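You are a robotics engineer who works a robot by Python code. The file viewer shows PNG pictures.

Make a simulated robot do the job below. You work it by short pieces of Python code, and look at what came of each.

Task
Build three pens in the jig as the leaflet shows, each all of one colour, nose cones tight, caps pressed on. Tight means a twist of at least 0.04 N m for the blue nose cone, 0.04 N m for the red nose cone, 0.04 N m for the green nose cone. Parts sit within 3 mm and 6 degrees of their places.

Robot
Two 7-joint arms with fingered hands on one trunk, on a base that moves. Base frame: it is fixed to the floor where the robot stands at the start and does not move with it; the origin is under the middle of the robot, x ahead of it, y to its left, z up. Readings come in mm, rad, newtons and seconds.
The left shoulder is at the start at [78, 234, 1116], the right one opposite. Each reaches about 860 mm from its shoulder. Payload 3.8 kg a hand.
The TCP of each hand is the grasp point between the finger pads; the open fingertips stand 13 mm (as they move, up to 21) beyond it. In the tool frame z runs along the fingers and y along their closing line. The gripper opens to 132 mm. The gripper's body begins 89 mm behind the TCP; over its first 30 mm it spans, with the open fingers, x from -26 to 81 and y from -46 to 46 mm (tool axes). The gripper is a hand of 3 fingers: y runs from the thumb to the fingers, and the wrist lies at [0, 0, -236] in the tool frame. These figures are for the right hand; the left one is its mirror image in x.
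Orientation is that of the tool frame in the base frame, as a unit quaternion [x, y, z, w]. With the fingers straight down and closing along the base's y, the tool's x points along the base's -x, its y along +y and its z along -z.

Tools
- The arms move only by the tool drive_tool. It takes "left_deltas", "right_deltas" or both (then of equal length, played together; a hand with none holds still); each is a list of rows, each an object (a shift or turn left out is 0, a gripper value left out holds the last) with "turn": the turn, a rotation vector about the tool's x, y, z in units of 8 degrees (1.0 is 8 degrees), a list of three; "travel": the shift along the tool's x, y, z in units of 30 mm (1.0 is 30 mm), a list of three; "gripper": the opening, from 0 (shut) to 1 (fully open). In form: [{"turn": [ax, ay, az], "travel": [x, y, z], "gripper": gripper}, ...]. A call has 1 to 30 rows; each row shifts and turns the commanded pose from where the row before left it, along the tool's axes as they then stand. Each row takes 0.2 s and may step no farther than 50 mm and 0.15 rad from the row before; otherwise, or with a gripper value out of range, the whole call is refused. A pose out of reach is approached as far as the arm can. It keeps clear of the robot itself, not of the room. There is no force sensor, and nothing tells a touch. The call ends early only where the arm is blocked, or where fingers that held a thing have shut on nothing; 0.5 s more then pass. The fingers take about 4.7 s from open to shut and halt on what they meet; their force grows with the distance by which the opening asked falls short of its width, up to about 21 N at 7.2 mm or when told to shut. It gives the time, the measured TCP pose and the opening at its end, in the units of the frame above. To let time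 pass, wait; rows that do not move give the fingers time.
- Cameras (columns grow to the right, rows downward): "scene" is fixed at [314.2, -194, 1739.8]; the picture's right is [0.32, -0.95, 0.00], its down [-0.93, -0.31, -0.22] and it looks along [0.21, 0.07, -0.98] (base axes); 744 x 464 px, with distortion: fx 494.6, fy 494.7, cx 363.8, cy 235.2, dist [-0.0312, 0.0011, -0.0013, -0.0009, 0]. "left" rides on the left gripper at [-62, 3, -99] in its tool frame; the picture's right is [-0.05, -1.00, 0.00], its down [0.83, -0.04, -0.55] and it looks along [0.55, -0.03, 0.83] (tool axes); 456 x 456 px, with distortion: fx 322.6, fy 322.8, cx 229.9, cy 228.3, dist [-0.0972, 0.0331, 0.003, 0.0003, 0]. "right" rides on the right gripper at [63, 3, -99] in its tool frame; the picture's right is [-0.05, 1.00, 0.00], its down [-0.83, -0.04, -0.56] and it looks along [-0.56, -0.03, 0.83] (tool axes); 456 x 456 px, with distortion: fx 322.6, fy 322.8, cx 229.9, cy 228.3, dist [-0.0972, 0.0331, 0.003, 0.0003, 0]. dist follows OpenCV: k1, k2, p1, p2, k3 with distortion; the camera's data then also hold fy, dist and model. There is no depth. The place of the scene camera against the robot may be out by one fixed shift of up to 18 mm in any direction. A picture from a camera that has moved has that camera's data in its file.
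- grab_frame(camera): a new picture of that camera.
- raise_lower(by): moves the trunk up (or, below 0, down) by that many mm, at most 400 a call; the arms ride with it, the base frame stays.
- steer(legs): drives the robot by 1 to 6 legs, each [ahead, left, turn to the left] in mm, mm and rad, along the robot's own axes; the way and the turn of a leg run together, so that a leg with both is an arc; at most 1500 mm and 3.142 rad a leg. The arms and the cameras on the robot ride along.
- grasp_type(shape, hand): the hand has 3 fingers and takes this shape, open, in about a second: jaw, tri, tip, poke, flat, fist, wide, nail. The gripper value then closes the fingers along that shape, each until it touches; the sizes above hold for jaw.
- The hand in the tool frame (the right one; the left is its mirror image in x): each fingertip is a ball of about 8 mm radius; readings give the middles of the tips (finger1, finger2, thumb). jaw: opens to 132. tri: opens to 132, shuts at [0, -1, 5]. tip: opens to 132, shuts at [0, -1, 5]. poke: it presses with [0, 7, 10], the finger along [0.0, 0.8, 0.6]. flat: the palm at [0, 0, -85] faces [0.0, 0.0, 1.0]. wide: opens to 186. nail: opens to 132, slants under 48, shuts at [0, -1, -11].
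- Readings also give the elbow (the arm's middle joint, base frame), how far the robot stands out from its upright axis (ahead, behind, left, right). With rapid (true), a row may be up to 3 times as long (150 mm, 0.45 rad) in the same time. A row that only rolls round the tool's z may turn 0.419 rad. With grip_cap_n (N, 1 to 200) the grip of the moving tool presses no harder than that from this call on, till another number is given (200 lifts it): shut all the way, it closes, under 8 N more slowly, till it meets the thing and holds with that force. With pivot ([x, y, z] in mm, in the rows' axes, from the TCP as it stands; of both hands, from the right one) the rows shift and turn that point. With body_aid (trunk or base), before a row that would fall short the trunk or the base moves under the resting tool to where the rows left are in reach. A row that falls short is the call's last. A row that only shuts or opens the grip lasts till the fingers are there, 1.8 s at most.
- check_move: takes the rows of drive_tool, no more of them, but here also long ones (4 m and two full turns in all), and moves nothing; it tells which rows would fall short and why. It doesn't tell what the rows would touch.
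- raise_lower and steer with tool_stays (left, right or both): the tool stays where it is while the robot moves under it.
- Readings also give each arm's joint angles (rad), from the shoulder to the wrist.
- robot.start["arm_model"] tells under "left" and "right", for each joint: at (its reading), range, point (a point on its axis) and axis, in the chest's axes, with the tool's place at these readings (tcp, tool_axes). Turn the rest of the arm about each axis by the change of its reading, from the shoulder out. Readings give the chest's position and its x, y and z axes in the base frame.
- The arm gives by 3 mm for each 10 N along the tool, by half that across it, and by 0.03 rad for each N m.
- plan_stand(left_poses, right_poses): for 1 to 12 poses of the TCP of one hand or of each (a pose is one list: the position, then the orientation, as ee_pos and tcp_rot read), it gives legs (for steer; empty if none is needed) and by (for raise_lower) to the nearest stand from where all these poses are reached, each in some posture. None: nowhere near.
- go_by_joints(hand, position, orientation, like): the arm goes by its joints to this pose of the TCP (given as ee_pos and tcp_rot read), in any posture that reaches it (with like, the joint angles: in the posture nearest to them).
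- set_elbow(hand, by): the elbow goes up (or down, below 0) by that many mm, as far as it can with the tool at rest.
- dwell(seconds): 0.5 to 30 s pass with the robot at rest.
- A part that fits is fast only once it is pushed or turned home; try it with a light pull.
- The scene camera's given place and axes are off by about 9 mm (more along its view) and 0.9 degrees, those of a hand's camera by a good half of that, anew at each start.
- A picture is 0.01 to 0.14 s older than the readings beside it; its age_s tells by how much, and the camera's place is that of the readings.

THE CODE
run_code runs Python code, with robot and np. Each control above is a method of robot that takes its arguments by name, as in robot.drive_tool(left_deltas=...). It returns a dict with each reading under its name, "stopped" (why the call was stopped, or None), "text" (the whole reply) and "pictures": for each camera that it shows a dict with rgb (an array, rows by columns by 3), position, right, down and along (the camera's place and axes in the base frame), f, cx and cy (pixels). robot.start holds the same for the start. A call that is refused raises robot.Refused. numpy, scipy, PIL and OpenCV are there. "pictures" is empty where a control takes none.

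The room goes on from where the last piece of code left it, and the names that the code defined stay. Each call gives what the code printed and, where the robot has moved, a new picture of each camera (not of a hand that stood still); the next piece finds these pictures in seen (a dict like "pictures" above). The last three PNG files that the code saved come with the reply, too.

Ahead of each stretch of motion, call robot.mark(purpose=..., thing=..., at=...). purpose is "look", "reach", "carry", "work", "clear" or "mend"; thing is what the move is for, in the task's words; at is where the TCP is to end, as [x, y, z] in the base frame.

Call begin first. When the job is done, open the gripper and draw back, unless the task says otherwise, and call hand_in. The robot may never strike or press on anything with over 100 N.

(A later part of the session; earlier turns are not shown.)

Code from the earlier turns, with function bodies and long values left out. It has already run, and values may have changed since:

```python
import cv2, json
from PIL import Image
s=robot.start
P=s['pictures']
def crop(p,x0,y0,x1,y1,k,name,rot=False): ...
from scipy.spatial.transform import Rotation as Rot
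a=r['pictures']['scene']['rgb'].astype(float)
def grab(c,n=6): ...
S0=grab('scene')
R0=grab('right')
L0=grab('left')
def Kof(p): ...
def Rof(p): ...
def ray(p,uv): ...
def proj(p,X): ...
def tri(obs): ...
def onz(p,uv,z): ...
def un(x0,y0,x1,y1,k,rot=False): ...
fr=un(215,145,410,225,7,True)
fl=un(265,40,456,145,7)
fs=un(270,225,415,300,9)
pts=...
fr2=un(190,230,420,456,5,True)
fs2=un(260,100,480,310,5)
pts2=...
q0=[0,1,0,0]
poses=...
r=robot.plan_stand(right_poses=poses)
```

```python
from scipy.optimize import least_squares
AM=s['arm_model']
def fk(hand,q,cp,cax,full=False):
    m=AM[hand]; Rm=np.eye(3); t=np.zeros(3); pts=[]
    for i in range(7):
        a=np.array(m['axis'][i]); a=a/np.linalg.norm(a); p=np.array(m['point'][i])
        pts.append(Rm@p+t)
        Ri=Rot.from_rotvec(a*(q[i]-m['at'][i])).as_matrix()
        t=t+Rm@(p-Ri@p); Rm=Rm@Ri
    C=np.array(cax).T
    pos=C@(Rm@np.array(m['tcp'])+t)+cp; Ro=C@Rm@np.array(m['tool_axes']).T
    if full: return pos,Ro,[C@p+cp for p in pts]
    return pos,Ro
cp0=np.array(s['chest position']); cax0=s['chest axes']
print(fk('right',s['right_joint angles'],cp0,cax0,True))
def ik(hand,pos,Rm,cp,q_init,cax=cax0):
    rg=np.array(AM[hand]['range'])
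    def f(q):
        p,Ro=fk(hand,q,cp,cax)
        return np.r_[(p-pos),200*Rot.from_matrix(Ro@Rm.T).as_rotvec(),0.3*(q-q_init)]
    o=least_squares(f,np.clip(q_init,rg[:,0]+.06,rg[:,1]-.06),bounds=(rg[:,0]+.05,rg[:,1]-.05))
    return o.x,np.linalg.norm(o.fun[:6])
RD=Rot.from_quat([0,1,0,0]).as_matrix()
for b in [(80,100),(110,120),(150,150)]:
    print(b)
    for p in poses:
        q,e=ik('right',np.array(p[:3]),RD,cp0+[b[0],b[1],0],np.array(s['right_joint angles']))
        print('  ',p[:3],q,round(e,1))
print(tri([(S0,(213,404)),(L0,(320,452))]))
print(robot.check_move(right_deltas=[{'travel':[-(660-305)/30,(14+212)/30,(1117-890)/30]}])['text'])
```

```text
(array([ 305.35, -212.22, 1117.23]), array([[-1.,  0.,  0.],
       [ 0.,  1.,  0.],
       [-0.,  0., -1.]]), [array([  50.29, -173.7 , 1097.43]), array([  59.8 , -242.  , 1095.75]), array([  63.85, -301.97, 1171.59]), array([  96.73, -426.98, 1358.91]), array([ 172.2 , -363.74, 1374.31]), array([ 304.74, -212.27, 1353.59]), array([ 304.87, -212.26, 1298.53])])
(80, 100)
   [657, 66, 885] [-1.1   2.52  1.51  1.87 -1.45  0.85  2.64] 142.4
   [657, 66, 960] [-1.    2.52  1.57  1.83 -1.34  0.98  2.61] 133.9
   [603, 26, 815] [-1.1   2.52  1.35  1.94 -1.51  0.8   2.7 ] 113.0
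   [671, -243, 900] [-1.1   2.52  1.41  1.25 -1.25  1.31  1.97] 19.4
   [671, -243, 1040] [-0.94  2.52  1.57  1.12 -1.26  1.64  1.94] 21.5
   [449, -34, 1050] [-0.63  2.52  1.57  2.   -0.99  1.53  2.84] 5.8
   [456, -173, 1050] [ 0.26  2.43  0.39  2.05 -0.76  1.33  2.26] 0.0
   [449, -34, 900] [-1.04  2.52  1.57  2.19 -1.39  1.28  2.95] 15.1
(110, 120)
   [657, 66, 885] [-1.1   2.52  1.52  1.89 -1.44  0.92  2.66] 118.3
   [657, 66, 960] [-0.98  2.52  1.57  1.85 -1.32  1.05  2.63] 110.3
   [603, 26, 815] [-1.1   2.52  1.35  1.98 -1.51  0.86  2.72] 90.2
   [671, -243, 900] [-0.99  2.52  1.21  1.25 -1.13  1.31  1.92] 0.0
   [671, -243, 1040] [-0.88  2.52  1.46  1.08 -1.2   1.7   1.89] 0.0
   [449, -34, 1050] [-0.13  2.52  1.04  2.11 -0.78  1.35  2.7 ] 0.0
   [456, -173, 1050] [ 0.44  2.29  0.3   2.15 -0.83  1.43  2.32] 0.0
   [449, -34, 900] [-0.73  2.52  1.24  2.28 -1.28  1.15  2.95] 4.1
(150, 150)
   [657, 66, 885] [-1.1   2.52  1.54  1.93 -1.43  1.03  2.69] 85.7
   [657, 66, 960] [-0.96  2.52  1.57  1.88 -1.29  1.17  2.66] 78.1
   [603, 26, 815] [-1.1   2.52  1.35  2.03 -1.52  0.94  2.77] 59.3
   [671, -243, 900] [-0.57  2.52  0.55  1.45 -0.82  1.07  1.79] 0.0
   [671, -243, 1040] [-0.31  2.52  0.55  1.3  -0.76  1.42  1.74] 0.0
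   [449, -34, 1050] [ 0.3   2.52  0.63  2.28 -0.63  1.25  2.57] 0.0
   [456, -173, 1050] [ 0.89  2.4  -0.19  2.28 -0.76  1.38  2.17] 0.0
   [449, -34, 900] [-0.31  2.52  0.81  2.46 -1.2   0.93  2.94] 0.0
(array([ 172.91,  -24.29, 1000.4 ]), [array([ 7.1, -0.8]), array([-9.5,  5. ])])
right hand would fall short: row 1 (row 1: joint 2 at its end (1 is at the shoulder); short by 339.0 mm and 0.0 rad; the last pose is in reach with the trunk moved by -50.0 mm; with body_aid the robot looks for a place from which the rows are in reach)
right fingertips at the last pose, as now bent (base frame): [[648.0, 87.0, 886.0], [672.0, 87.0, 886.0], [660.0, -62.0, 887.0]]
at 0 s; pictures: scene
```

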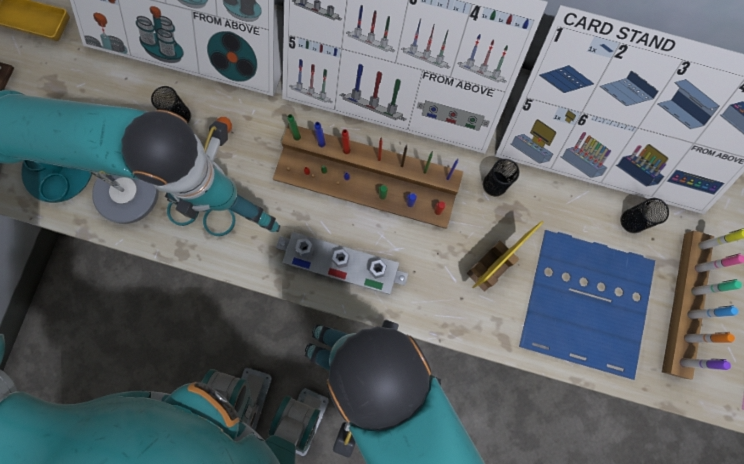

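```python
rng=np.random.default_rng(0)
def ikall(hand,pos,Rm,cp,n=30,cax=cax0):
    rg=np.array(AM[hand]['range']); out=[]
    for i in range(n):
        q,e=ik(hand,pos,Rm,cp,rng.uniform(rg[:,0],rg[:,1]),cax)
        if e<.5: out.append((np.min(np.r_[q-rg[:,0],rg[:,1]-q]),q,fk(hand,q,cp,cax,True)[2][3]))
    return sorted(out,key=lambda t:-t[0])
for m,q,e in ikall('right',np.array([660,14,980]),RD,cp0+[110,120,0],40)[:12]: print(round(m,2),q,e)
for qi in ([2.0,0.9,1.05,1.5,1.3,1.6,0.5],[2.0,0.9,1.05,1.5,-1.3,1.6,2],[2.0,0.9,-1.05,1.5,-0.5,1.6,2]):
  for b in [(80,100),(110,120)]:
    print(b)
    q=np.array(qi)
    for p in poses:
        q,e=ik('right',np.array(p[:3]),RD,cp0+[b[0],b[1],0],q)
        print('  ',p[:3],q,round(e,1))
```

```text
0.51 [ 2.39  0.9  -1.86  1.47 -1.05  1.36  2.49] [ 462.09 -204.74 1265.21]
0.25 [ 1.96  0.87 -1.14  1.47  1.67 -1.76 -0.52] [ 489.53 -224.62 1158.05]
0.05 [ 2.64 -0.35  2.29  1.47 -1.88 -1.52 -2.05] [ 382.75  125.88 1221.57]
0.05 [ 2.64 -0.35  2.29  1.47 -1.88 -1.52 -2.05] [ 382.75  125.88 1221.57]
0.05 [ 1.79  0.77 -0.84  1.47  1.47 -1.96 -0.52] [ 497.03 -211.56 1106.96]
0.05 [ 2.64 -0.35  2.3   1.47  1.26  1.52  1.09] [ 382.74  125.88 1221.56]
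0.05 [ 1.79  0.77 -0.84  1.47  1.47 -1.96 -0.52] [ 497.03 -211.56 1106.96]
0.05 [ 1.79  0.77 -0.84  1.47 -1.67  1.96  2.62] [ 497.06 -211.49 1106.81]
0.05 [ 2.64 -0.35  2.3   1.47  1.26  1.52  1.09] [ 382.75  125.88 1221.56]
0.05 [ 2.75  0.66 -2.52  1.46 -0.47  1.05  2.15] [ 425.93 -123.59 1341.59]
0.05 [ 1.79  0.77 -0.84  1.47  1.47 -1.96 -0.52] [ 497.04 -211.56 1106.96]
0.05 [ 1.79  0.77 -0.84  1.47  1.47 -1.96 -0.52] [ 497.03 -211.56 1106.96]
(80, 100)
   [657, 66, 885] [ 2.54 -0.35  2.52  1.24  1.21  1.3   1.35] 0.1
   [657, 66, 960] [ 2.64 -0.31  2.48  1.2   1.16  1.44  1.37] 0.0
   [603, 26, 815] [ 2.43 -0.35  2.52  1.41  1.32  1.27  1.13] 29.2
   [671, -243, 900] [2.35 0.16 2.3  1.32 1.16 1.29 0.74] 0.0
   [671, -243, 1040] [2.52 0.23 2.18 1.17 1.03 1.54 0.82] 0.0
   [449, -34, 1050] [ 2.92 -0.35  2.28  1.97  1.06  1.74  0.7 ] 56.5
   [456, -173, 1050] [ 2.9  -0.24  2.14  2.16  0.99  1.46  0.41] 0.0
   [449, -34, 900] [ 2.78 -0.35  2.52  2.19  1.36  1.41  0.5 ] 60.8
(110, 120)
   [657, 66, 885] [ 2.57 -0.35  2.52  1.35  1.24  1.34  1.24] 13.9
   [657, 66, 960] [ 2.73 -0.35  2.52  1.4   1.18  1.41  1.25] 0.8
   [603, 26, 815] [ 2.46 -0.35  2.52  1.55  1.37  1.29  0.99] 39.3
   [671, -243, 900] [2.37 0.15 2.27 1.46 1.2  1.28 0.61] 0.0
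   [671, -243, 1040] [2.54 0.21 2.13 1.32 1.04 1.53 0.7 ] 0.0
   [449, -34, 1050] [ 2.92 -0.35  2.2   2.12  1.04  1.74  0.54] 59.3
   [456, -173, 1050] [ 2.89 -0.23  2.06  2.24  0.97  1.46  0.29] 0.0
   [449, -34, 900] [ 2.81 -0.35  2.52  2.35  1.39  1.37  0.35] 55.8
(80, 100)
   [657, 66, 885] [ 1.62  0.42 -0.67  1.24 -2.09  1.96  2.5 ] 0.0
   [657, 66, 960] [ 1.82  0.51 -0.8   1.2  -1.85  1.96  2.56] 0.0
   [603, 26, 815] [ 1.47  0.64 -0.86  1.58 -1.95  1.8   2.68] 0.0
   [671, -243, 900] [ 1.46  1.1  -0.68  1.32 -1.8   1.83  2.04] 0.0
   [671, -243, 1040] [ 1.86  1.18 -0.93  1.17 -1.59  1.96  2.01] 0.0
   [449, -34, 1050] [ 2.43  1.26 -1.47  2.14 -1.02  1.55  2.95] 0.0
   [456, -173, 1050] [ 2.37  1.67 -1.5   2.17 -1.07  1.67  2.58] 0.0
   [449, -34, 900] [ 2.68  1.03 -2.27  2.29 -1.2   0.85  2.95] 0.0
(110, 120)
   [657, 66, 885] [ 1.58  0.54 -0.73  1.44 -1.97  1.96  2.62] 0.0
   [657, 66, 960] [ 1.78  0.63 -0.83  1.41 -1.75  1.96  2.68] 0.0
   [603, 26, 815] [ 1.44  0.74 -0.9   1.74 -1.89  1.77  2.76] 0.0
   [671, -243, 900] [ 1.4   1.23 -0.7   1.45 -1.71  1.79  2.07] 0.0
   [671, -243, 1040] [ 1.8   1.29 -0.89  1.32 -1.53  1.96  2.05] 0.0
   [449, -34, 1050] [ 2.53  1.36 -1.56  2.26 -0.97  1.51  2.95] 0.0
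   [456, -173, 1050] [ 2.48  1.79 -1.6   2.25 -1.05  1.69  2.55] 0.0
   [449, -34, 900] [ 2.84  1.02 -2.45  2.41 -1.19  0.72  2.95] 0.0
(80, 100)
   [657, 66, 885] [ 2.09  0.65 -1.6   1.25 -1.31  1.39  2.58] 0.0
   [657, 66, 960] [ 2.19  0.67 -1.55  1.21 -1.25  1.51  2.55] 0.0
   [603, 26, 815] [ 1.98  0.8  -1.66  1.59 -1.45  1.24  2.75] 0.0
   [671, -243, 900] [ 1.96  1.26 -1.61  1.33 -1.31  1.41  2.03] 0.0
   [671, -243, 1040] [ 2.19  1.25 -1.56  1.18 -1.26  1.71  1.97] 0.0
   [449, -34, 1050] [ 2.45  1.26 -1.49  2.14 -1.01  1.54  2.95] 0.0
   [456, -173, 1050] [ 2.39  1.67 -1.53  2.17 -1.07  1.67  2.58] 0.0
   [449, -34, 900] [ 2.68  1.03 -2.27  2.29 -1.2   0.85  2.95] 0.0
(110, 120)
   [657, 66, 885] [ 2.06  0.76 -1.55  1.46 -1.37  1.39  2.68] 0.0
   [657, 66, 960] [ 2.16  0.79 -1.5   1.42 -1.28  1.52  2.65] 0.0
   [603, 26, 815] [ 1.94  0.9  -1.61  1.75 -1.51  1.26  2.83] 0.0
   [671, -243, 900] [ 1.92  1.38 -1.55  1.47 -1.34  1.42  2.05] 0.0
   [671, -243, 1040] [ 2.15  1.37 -1.49  1.33 -1.28  1.73  2.01] 0.0
   [449, -34, 1050] [ 2.53  1.36 -1.56  2.26 -0.97  1.51  2.95] 0.0
   [456, -173, 1050] [ 2.48  1.79 -1.6   2.25 -1.05  1.69  2.55] 0.0
   [449, -34, 900] [ 2.84  1.02 -2.45  2.41 -1.19  0.72  2.95] 0.0
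at 0 s; pictures: none, as the robot has not moved
```

```python
LOG=[]
def keep(r,show=True):
    global last
    last={k:v for k,v in r.items() if k not in('pictures','arm_model')}; LOG.append(last)
    if show:
        print('stopped:',r['stopped'],'clock',r.get('clock'))
        for h in('right','left'):
            print(' ',h,r[h+'_ee_pos'],r[h+'_tcp_rot'],r[h+'_gripper_width'],r[h+'_joint angles'])
        print('  tips',r['right_fingertips'],'chest',r['chest position'])
    return r
keep(s,False)
V={}
def snap(name,cams=('right','left','scene'),n=4):
    for c in cams:
        p=grab(c,n); p['r']=last; p['name']=c[0].upper()+name; V[p['name']]=p
for n_,p in(('R0',R0),('L0',L0),('S0',S0)): p['r']=last; p['name']=n_; V[n_]=p
robot.mark(purpose='reach',thing='pen parts in the rack',at=[365,-113,1117])
r=keep(robot.steer(legs=[[60,100,0]])); print(r['text'])
snap('1')
```

```text
stopped: None clock 1.9
  right [366.1, -112.6, 1117.5] [0.0, 1.0, 0.001, 0.0] 132.0 [0.478, 2.498, 0.517, 2.115, -0.541, 1.466, 2.423]
  left [494.4, 163.1, 1019.5] [-0.001, 1.0, -0.001, 0.0] 131.9 [2.011, 0.89, -1.047, 1.857, -1.319, 1.808, -0.106]
  tips [[11.6, 73.3, 5.0], [-12.1, 74.4, 5.5], [0.2, -74.8, 3.4]] chest [92.7, 100.7, 1106.2]
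clock: 1.9
left_ee_pos: [494.4, 163.1, 1019.5]
left_tcp_rot: [-0.001, 1.0, -0.001, 0.0]
left_gripper_width: 131.9
left_shape: jaw
left_fingertips: [[-12.3, 74.8, 4.9], [12.1, 73.4, 5.0], [0.2, -74.8, 4.0]]
left_joint angles: [2.011, 0.89, -1.047, 1.857, -1.319, 1.808, -0.106]
left_elbow: [439.4, 442.7, 1179.2]
right_ee_pos: [366.1, -112.6, 1117.5]
right_tcp_rot: [0.0, 1.0, 0.001, 0.0]
right_gripper_width: 132.0
right_shape: jaw
right_fingertips: [[11.6, 73.3, 5.0], [-12.1, 74.4, 5.5], [0.2, -74.8, 3.4]]
right_joint angles: [0.478, 2.498, 0.517, 2.115, -0.541, 1.466, 2.423]
right_elbow: [156.4, -325.3, 1358.8]
trunk travel left (down, up): [-405.0, 77.0]
robot x, y, heading: [61.0, 98.4, -0.001]
stands out: [522.0, 280.0, 410.0, 504.0]
chest position: [92.7, 100.7, 1106.2]
chest axes: [[0.9192, -0.0001, -0.3937], [-0.0001, 1.0, -0.0003], [0.3937, 0.0003, 0.9192]]
at 2 s; pictures: scene, right, left
```

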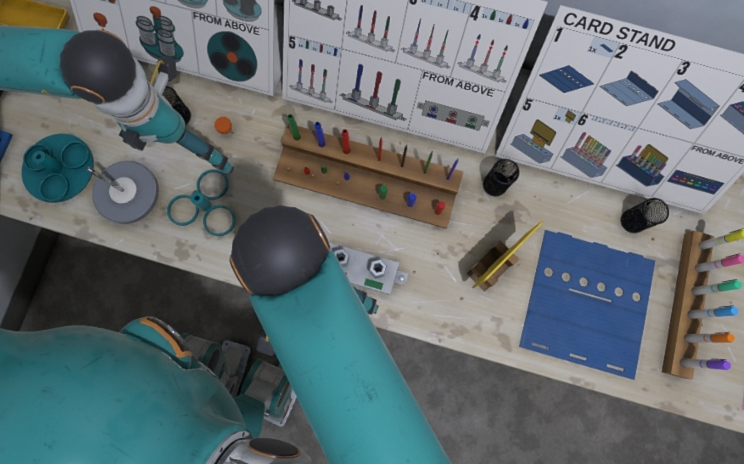

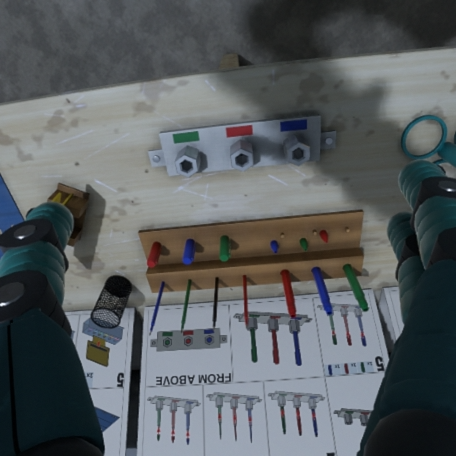

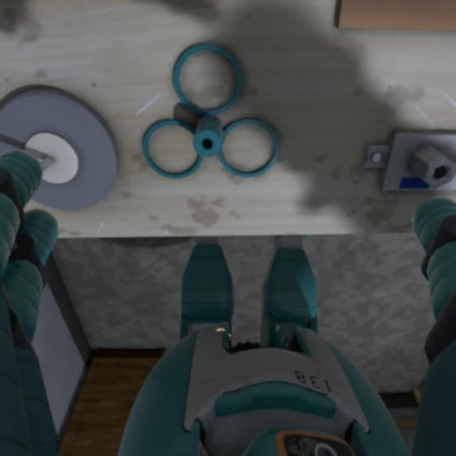

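```python
for n in('R0','R1','L0','L1'):
    p=V[n]; h=p['cam']; print(n,p['position'],p['position']-np.array(p['r'][h+'_ee_pos']),list(p['right']),list(p['down']),list(p['along']))
crop(V['R1'],130,200,380,340,6,'a.png',True)
crop(V['R1'],265,220,375,320,11,'b.png',True)
crop(V['R1'],135,290,400,456,5,'c.png',True)
def Rz(a): return Rot.from_euler('z',a,degrees=True).as_matrix()
def down(yaw): return Rz(yaw)@RD
cp=np.array(last['chest position'])
az=np.radians(-68); a=np.array([np.cos(az),np.sin(az),0]); Z=np.array([0,0,1.]); pt=np.radians(52)
zt=np.cos(pt)*a-np.sin(pt)*Z; xt=np.sin(pt)*a+np.cos(pt)*Z; RL=np.c_[xt,np.cross(zt,xt),zt]
camL=np.array([368,145,1000.]); pL=camL-RL@np.array([-62,3,-99.]); print(pL,pL-236*zt)
q,e=ik('left',pL,RL,cp,np.array(last['left_joint angles'])); print(q,e,fk('left',q,cp,cax0,True)[2][3])
def rows_between(p0,R0_,p1,R1_,n,g0=None,g1=None,ease=True):
    w=Rot.from_matrix(R0_.T@R1_).as_rotvec(); out=[]; pp,Rp=p0,R0_
    for i in range(1,n+1):
        u=i/n
        if ease and n>2: u=0.5*u+0.5*(3*u*u-2*u**3)
        p=p0+(p1-p0)*u; Rn=R0_@Rot.from_rotvec(w*u).as_matrix()
        row={'travel':list(map(float,Rp.T@(p-pp)/30)),'turn':list(map(float,np.degrees(Rot.from_matrix(Rp.T@Rn).as_rotvec())/8))}
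        if g1 is not None: row['gripper']=float(g1/132)
        out.append(row); pp,Rp=p,Rn
    return out
def meas(h,r=None):
    r=r or last
    return np.array(r[h+'_ee_pos']),Rot.from_quat(r[h+'_tcp_rot']).as_matrix()
rowsL=rows_between(*meas('left'),pL,RL,18)
print(robot.check_move(left_deltas=rowsL)['text'])
```

```text
R0 [ 243.1 -208.6 1215.4] [-61.9   4.1  98.7] [np.float64(0.0506), np.float64(0.9987), np.float64(0.0001)] [np.float64(0.83), np.float64(-0.0421), np.float64(0.5561)] [np.float64(0.5554), np.float64(-0.0281), np.float64(-0.8312)]
R1 [ 302.1 -108.5 1216.9] [-64.    4.1  99.4] [np.float64(0.0523), np.float64(0.9986), np.float64(0.0021)] [np.float64(0.8307), np.float64(-0.0447), np.float64(0.555)] [np.float64(0.5544), np.float64(-0.0272), np.float64(-0.8318)]
L0 [ 497.3   65.9 1119.3] [62.2  4.  99. ] [np.float64(0.0517), np.float64(-0.9987), np.float64(-0.0002)] [np.float64(-0.831), np.float64(-0.0431), np.float64(0.5545)] [np.float64(-0.5538), np.float64(-0.0285), np.float64(-0.8322)]
L1 [ 557.4  167.3 1119.3] [63.   4.2 99.8] [np.float64(0.0527), np.float64(-0.9986), np.float64(0.0009)] [np.float64(-0.8301), np.float64(-0.0433), np.float64(0.5559)] [np.float64(-0.555), np.float64(-0.0301), np.float64(-0.8313)]
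[411.92  44.31 960.16] [ 357.49  179.03 1146.13]
[ 1.35  0.51 -0.61  2.41 -2.06  1.75  2.14] 0.00170967218565152 [415.17 400.58 953.68]
every row is in reach
left fingertips at the last pose, as now bent (base frame): [[341.0, 23.0, 949.0], [348.0, 5.0, 964.0], [483.0, 70.0, 957.0]]
at 2 s; pictures: scene, a.png, b.png, c.png
```

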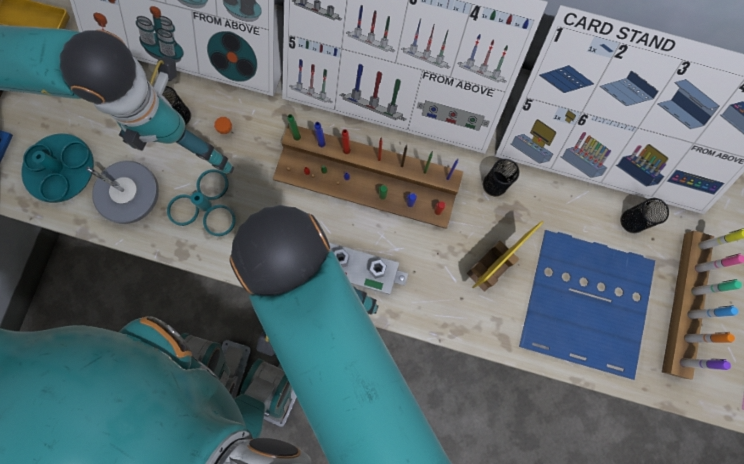

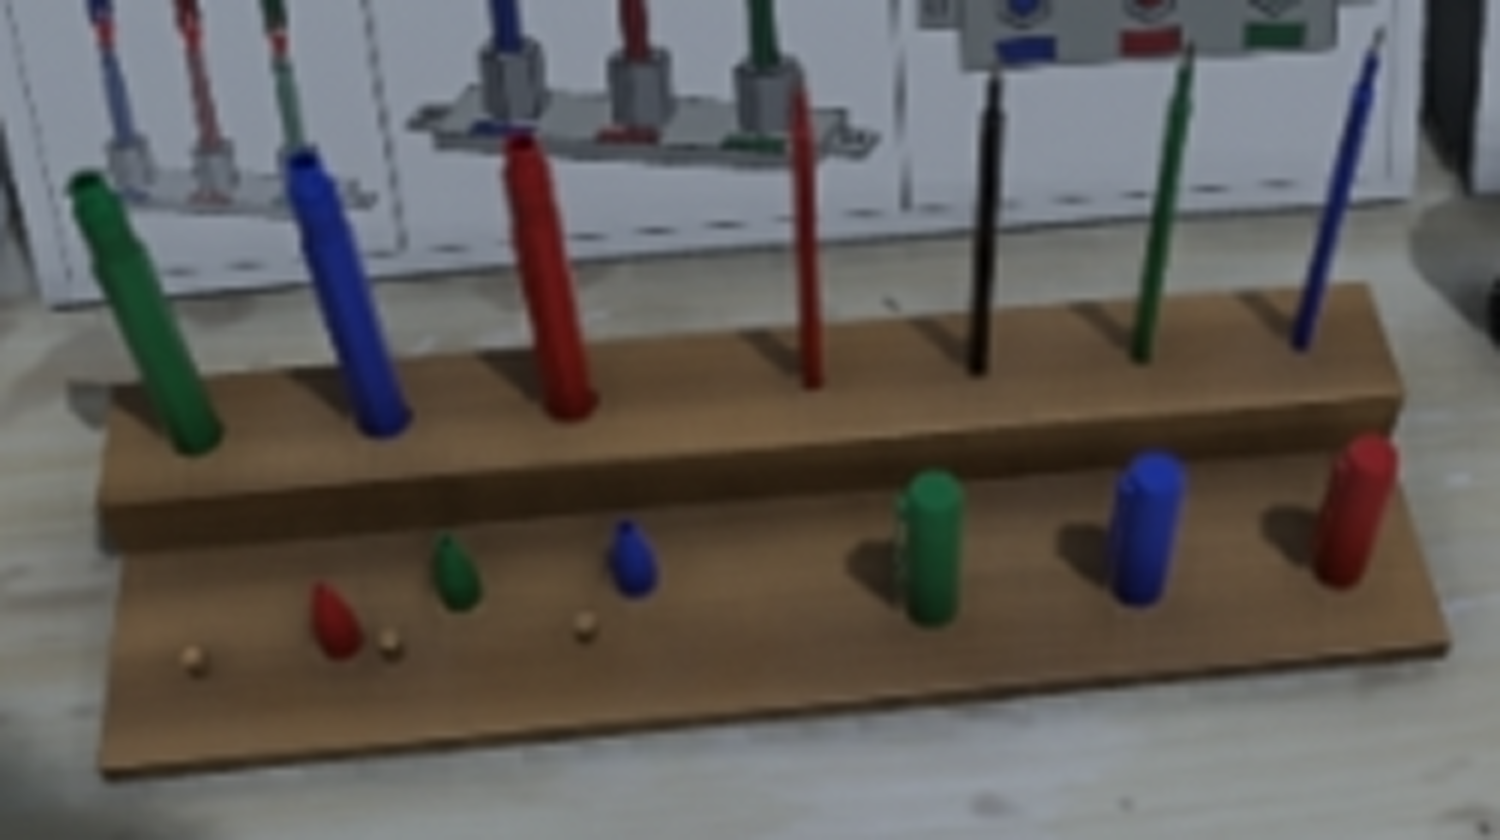

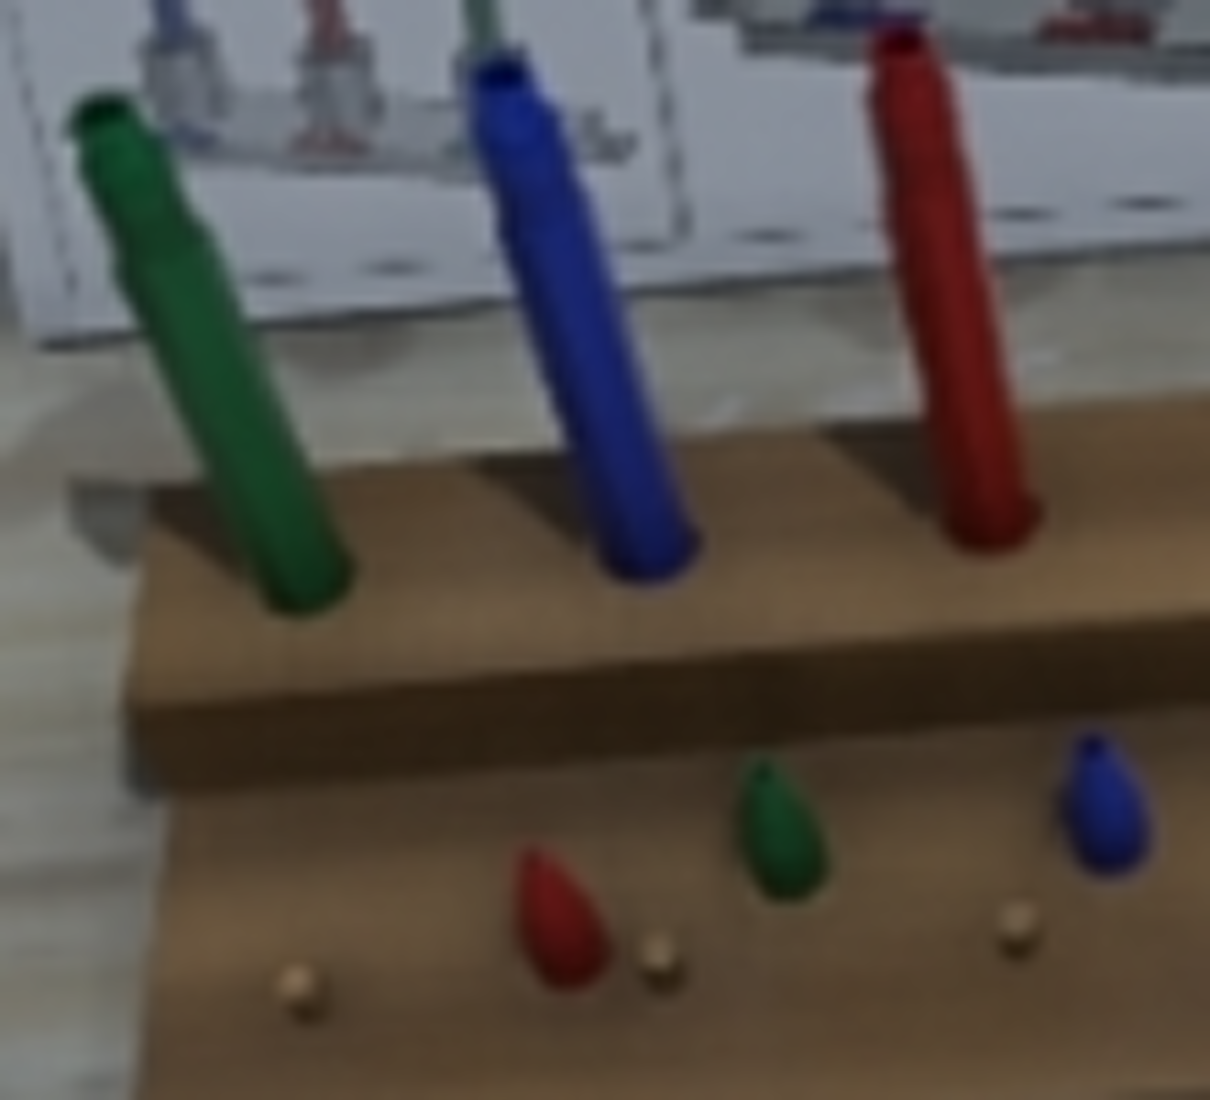

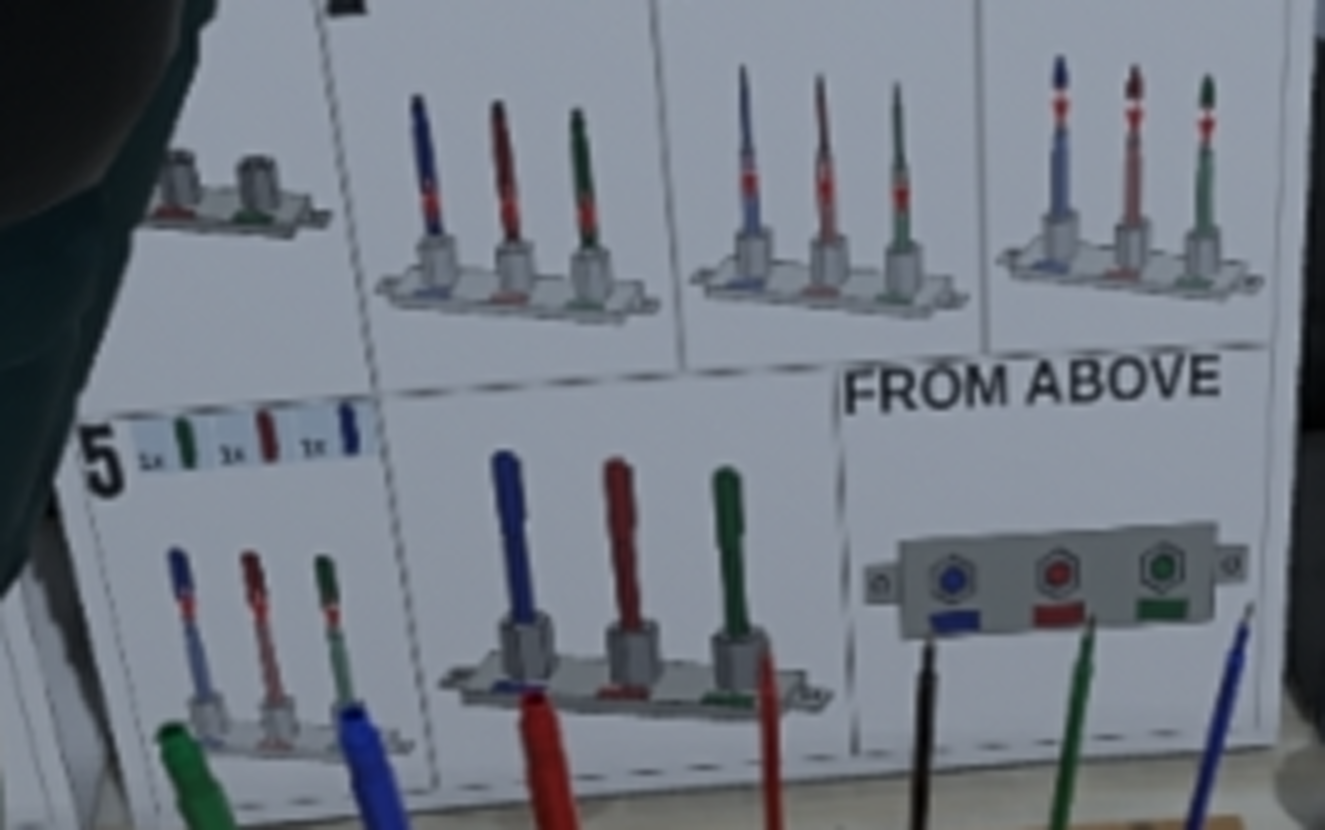

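```python
fa=un(135,290,400,456,5,True); fb=un(270,0,550,160,5)
print('leaflet',tri([(V['R1'],fa(838,365)),(S0,fb(760,352))]),tri([(V['R1'],fa(1207,76)),(S0,fb(1184,227))]),tri([(V['R1'],fa(1277,744)),(S0,fb(1078,767))]))
az=np.radians(-70); a=np.array([np.cos(az),np.sin(az),0]); pt=np.radians(67)
zt=np.cos(pt)*a-np.sin(pt)*Z; xt=np.sin(pt)*a+np.cos(pt)*Z; RL=np.c_[xt,np.cross(zt,xt),zt]
camL=np.array([375,150,1025.]); pL=camL-RL@np.array([-62,3,-99.]); print(pL,pL-236*zt)
q,e=ik('left',pL,RL,cp,np.array(last['left_joint angles'])); print(q,e,fk('left',q,cp,cax0,True)[2][3])
rowsL=rows_between(*meas('left'),pL,RL,18)
print(robot.check_move(left_deltas=rowsL)['text'])
q1,e=ik('right',np.array([650,10,985]),down(25),cp,np.array([2.3,0.8,-1.7,1.2,-1.2,1.45,2.1])); print(q1,e)
qa=np.array(last['right_joint angles'])
for u in np.linspace(0,1,9):
    p,Ro,pts_=fk('right',qa+(q1-qa)*u,cp,cax0,True); print(p,Ro[:,2],pts_[3],pts_[5])
```

```text
leaflet (array([ 826.83, -134.65,  908.27]), [array([-1.5, -0.3]), array([-1.2, -0.7])]) (array([ 878.29, -263.66,  979.12]), [array([-2.7, -0.7]), array([-2.1, -1.6])]) (array([ 767.35, -305.43,  778.65]), [array([-2.1, -0.9]), array([-1.5, -1.6])])
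[410.57  61.05 958.1 ] [ 379.03  147.7  1175.33]
[ 1.72  0.71 -0.89  2.28 -1.72  1.58  2.23] 0.0018036181042579867 [ 449.1   421.76 1078.08]
every row is in reach
left fingertips at the last pose, as now bent (base frame): [[338.0, 44.0, 949.0], [346.0, 23.0, 958.0], [482.0, 85.0, 955.0]]
[ 2.27  0.79 -1.68  1.23 -1.15  1.49  1.99] 8.474099291402424e-05
[ 365.9  -111.76 1117.88] [ 0. -0. -1.] [ 157.53 -326.48 1359.81] [ 365.42 -111.66 1354.23]
[ 410.63 -161.07 1144.14] [ 0.12  0.23 -0.97] [ 144.4  -383.77 1310.47] [ 382.74 -214.31 1372.73]
[ 452.49 -200.78 1140.67] [ 0.17  0.41 -0.89] [ 158.83 -423.48 1252.25] [ 411.25 -298.11 1352.07]
[ 497.5  -212.06 1112.41] [ 0.16  0.55 -0.82] [ 199.21 -440.42 1198.19] [ 459.65 -341.37 1306.6 ]
[ 542.78 -187.18 1072.44] [ 0.08  0.62 -0.78] [ 257.91 -432.05 1159.89] [ 522.72 -333.11 1257.28]
[ 580.22 -133.66 1032.72] [-0.02  0.6  -0.8 ] [ 323.1  -398.96 1144.88] [ 585.14 -276.65 1220.84]
[ 605.69  -70.59 1000.15] [-0.11  0.49 -0.86] [ 381.51 -344.78 1155.06] [ 630.93 -187.36 1204.08]
[625.05 -18.82 980.41] [-0.11  0.28 -0.95] [ 421.49 -275.41 1186.76] [ 651.98  -85.89 1205.45]
[650.  10. 985.] [ 0. -0. -1.] [ 435.27 -197.82 1231.99] [ 649.97   10.   1221.36]
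at 2 s; pictures: scene
```

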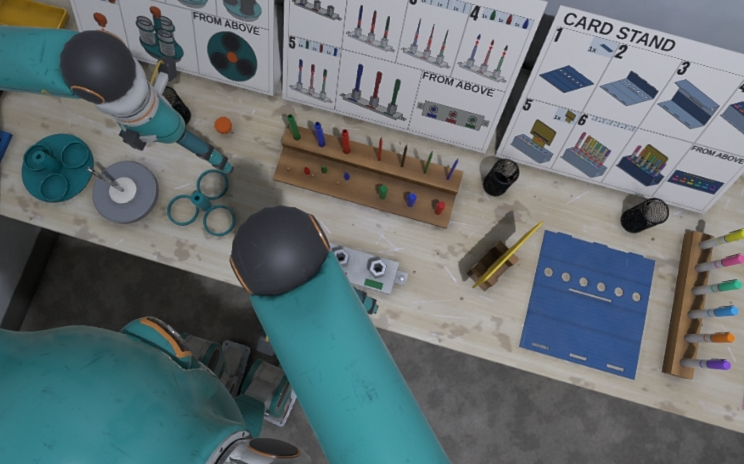

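```python
tp=np.array([652,11,992.]); q1,e=ik('right',tp,down(25),cp,q1)
robot.mark(purpose='reach',thing='blue barrel',at=list(tp))
r=keep(robot.go_by_joints(hand='right',position=list(map(float,tp)),orientation=list(map(float,Rot.from_matrix(down(25)).as_quat())),like=list(map(float,q1))))
CMD={'right':(tp.copy(),down(25)),'left':meas('left')}
if r['stopped'] is None:
    robot.mark(purpose='look',thing='jig',at=list(map(float,pL)))
    rowsL=rows_between(*meas('left'),pL,RL,18)
    r=keep(robot.drive_tool(left_deltas=rowsL)); CMD['left']=(pL,RL); print(r['left_elbow'])
snap('2')
crop(V['R2'],0,0,456,456,3,'a.png',True)
```

```text
stopped: None clock 6.3
  right [651.1, 10.2, 992.3] [-0.217, 0.976, 0.001, -0.002] 132.0 [2.278, 0.785, -1.656, 1.199, -1.147, 1.524, 1.981]
  left [494.3, 162.7, 1019.7] [-0.001, 1.0, -0.001, 0.0] 131.9 [2.016, 0.89, -1.044, 1.857, -1.316, 1.812, -0.105]
  tips [[11.6, 73.3, 5.0], [-12.1, 74.4, 5.5], [0.2, -74.8, 3.4]] chest [92.9, 100.7, 1104.8]
stopped: None clock 10.2
  right [651.0, 10.4, 992.7] [-0.217, 0.976, 0.002, -0.001] 132.0 [2.269, 0.782, -1.656, 1.199, -1.147, 1.518, 1.979]
  left [410.9, 61.3, 958.1] [0.803, -0.561, 0.164, 0.114] 131.9 [1.991, 0.867, -1.197, 2.292, -1.62, 1.26, 2.262]
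  tips [[11.6, 73.3, 5.0], [-12.1, 74.4, 5.5], [0.2, -74.8, 3.4]] chest [92.5, 100.3, 1107.3]
[439.8, 439.4, 1168.8]
at 10 s; pictures: scene, right, left, a.png
```

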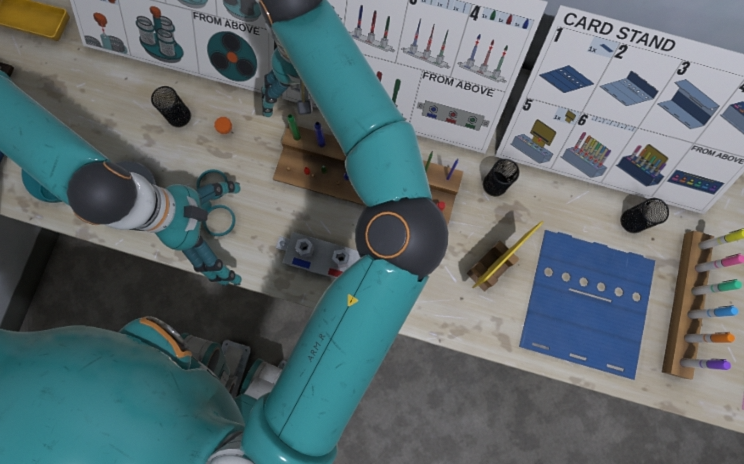

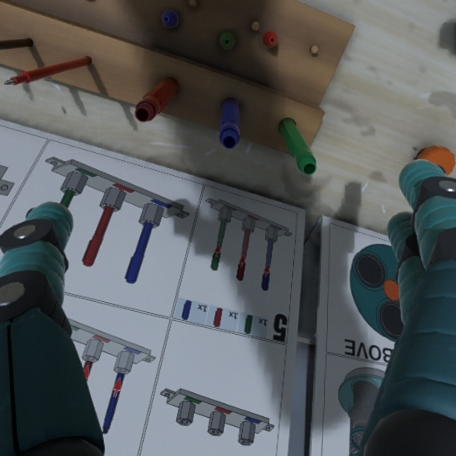

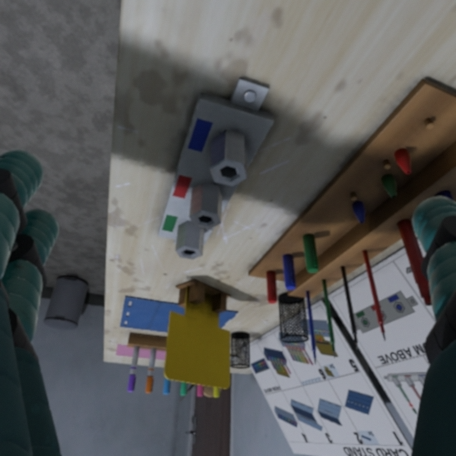

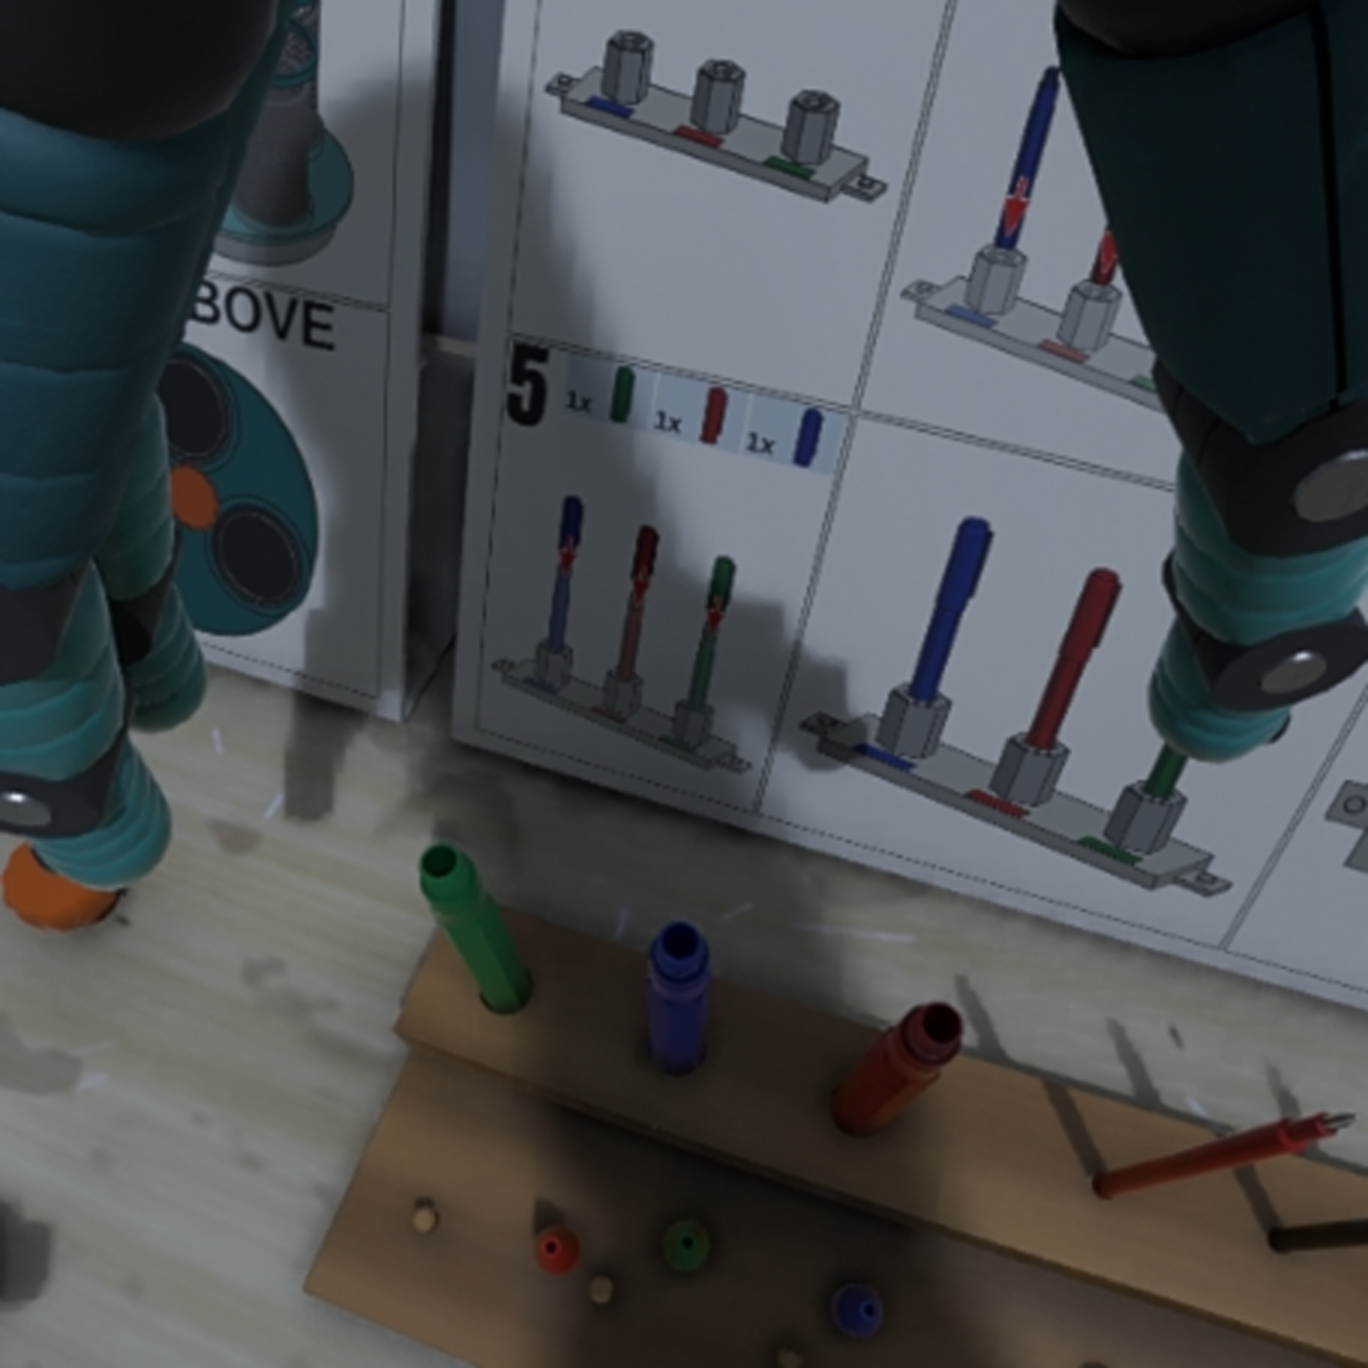

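```python
def crop(p,x0,y0,x1,y1,k,name,rot=False,gain=1.0,gam=1.0,marks=None,lines=None):
    a=(p['avg'] if 'avg' in p else p['rgb'].astype(float)) if isinstance(p,dict) else p.astype(float)
    im=cv2.resize(a[y0:y1,x0:x1],None,fx=k,fy=k,interpolation=cv2.INTER_CUBIC)
    im=np.clip(255*(np.clip(im*gain,0,255)/255)**gam,0,255).astype(np.uint8).copy()
    f=lambda m:(int(round(((m[0]-x0+.5)*k-.5)*16)),int(round(((m[1]-y0+.5)*k-.5)*16)))
    if marks is not None:
        for m in np.atleast_2d(marks):
            if np.all(np.abs(m)<3000): cv2.circle(im,f(m),24,(255,255,0),-1,cv2.LINE_AA,4)
    if lines is not None:
        for L in lines:
            if np.all(np.abs(L)<3000): cv2.polylines(im,[np.array([f(m) for m in L],np.int32)],False,(255,255,0),1,cv2.LINE_AA,4)
    if rot: im=im[::-1,::-1]
    if name: Image.fromarray(np.ascontiguousarray(im)).save(name)
    return im
crop(V['R2'],120,0,360,190,6,'a.png',True,1.6,0.8)
crop(V['L2'],150,65,290,275,6,'b.png',True,1.2,0.9)
crop(V['L2'],240,65,456,350,5,'c.png',True,1.2,0.9)
```

```text
at 10 s; pictures: a.png, b.png, c.png
```

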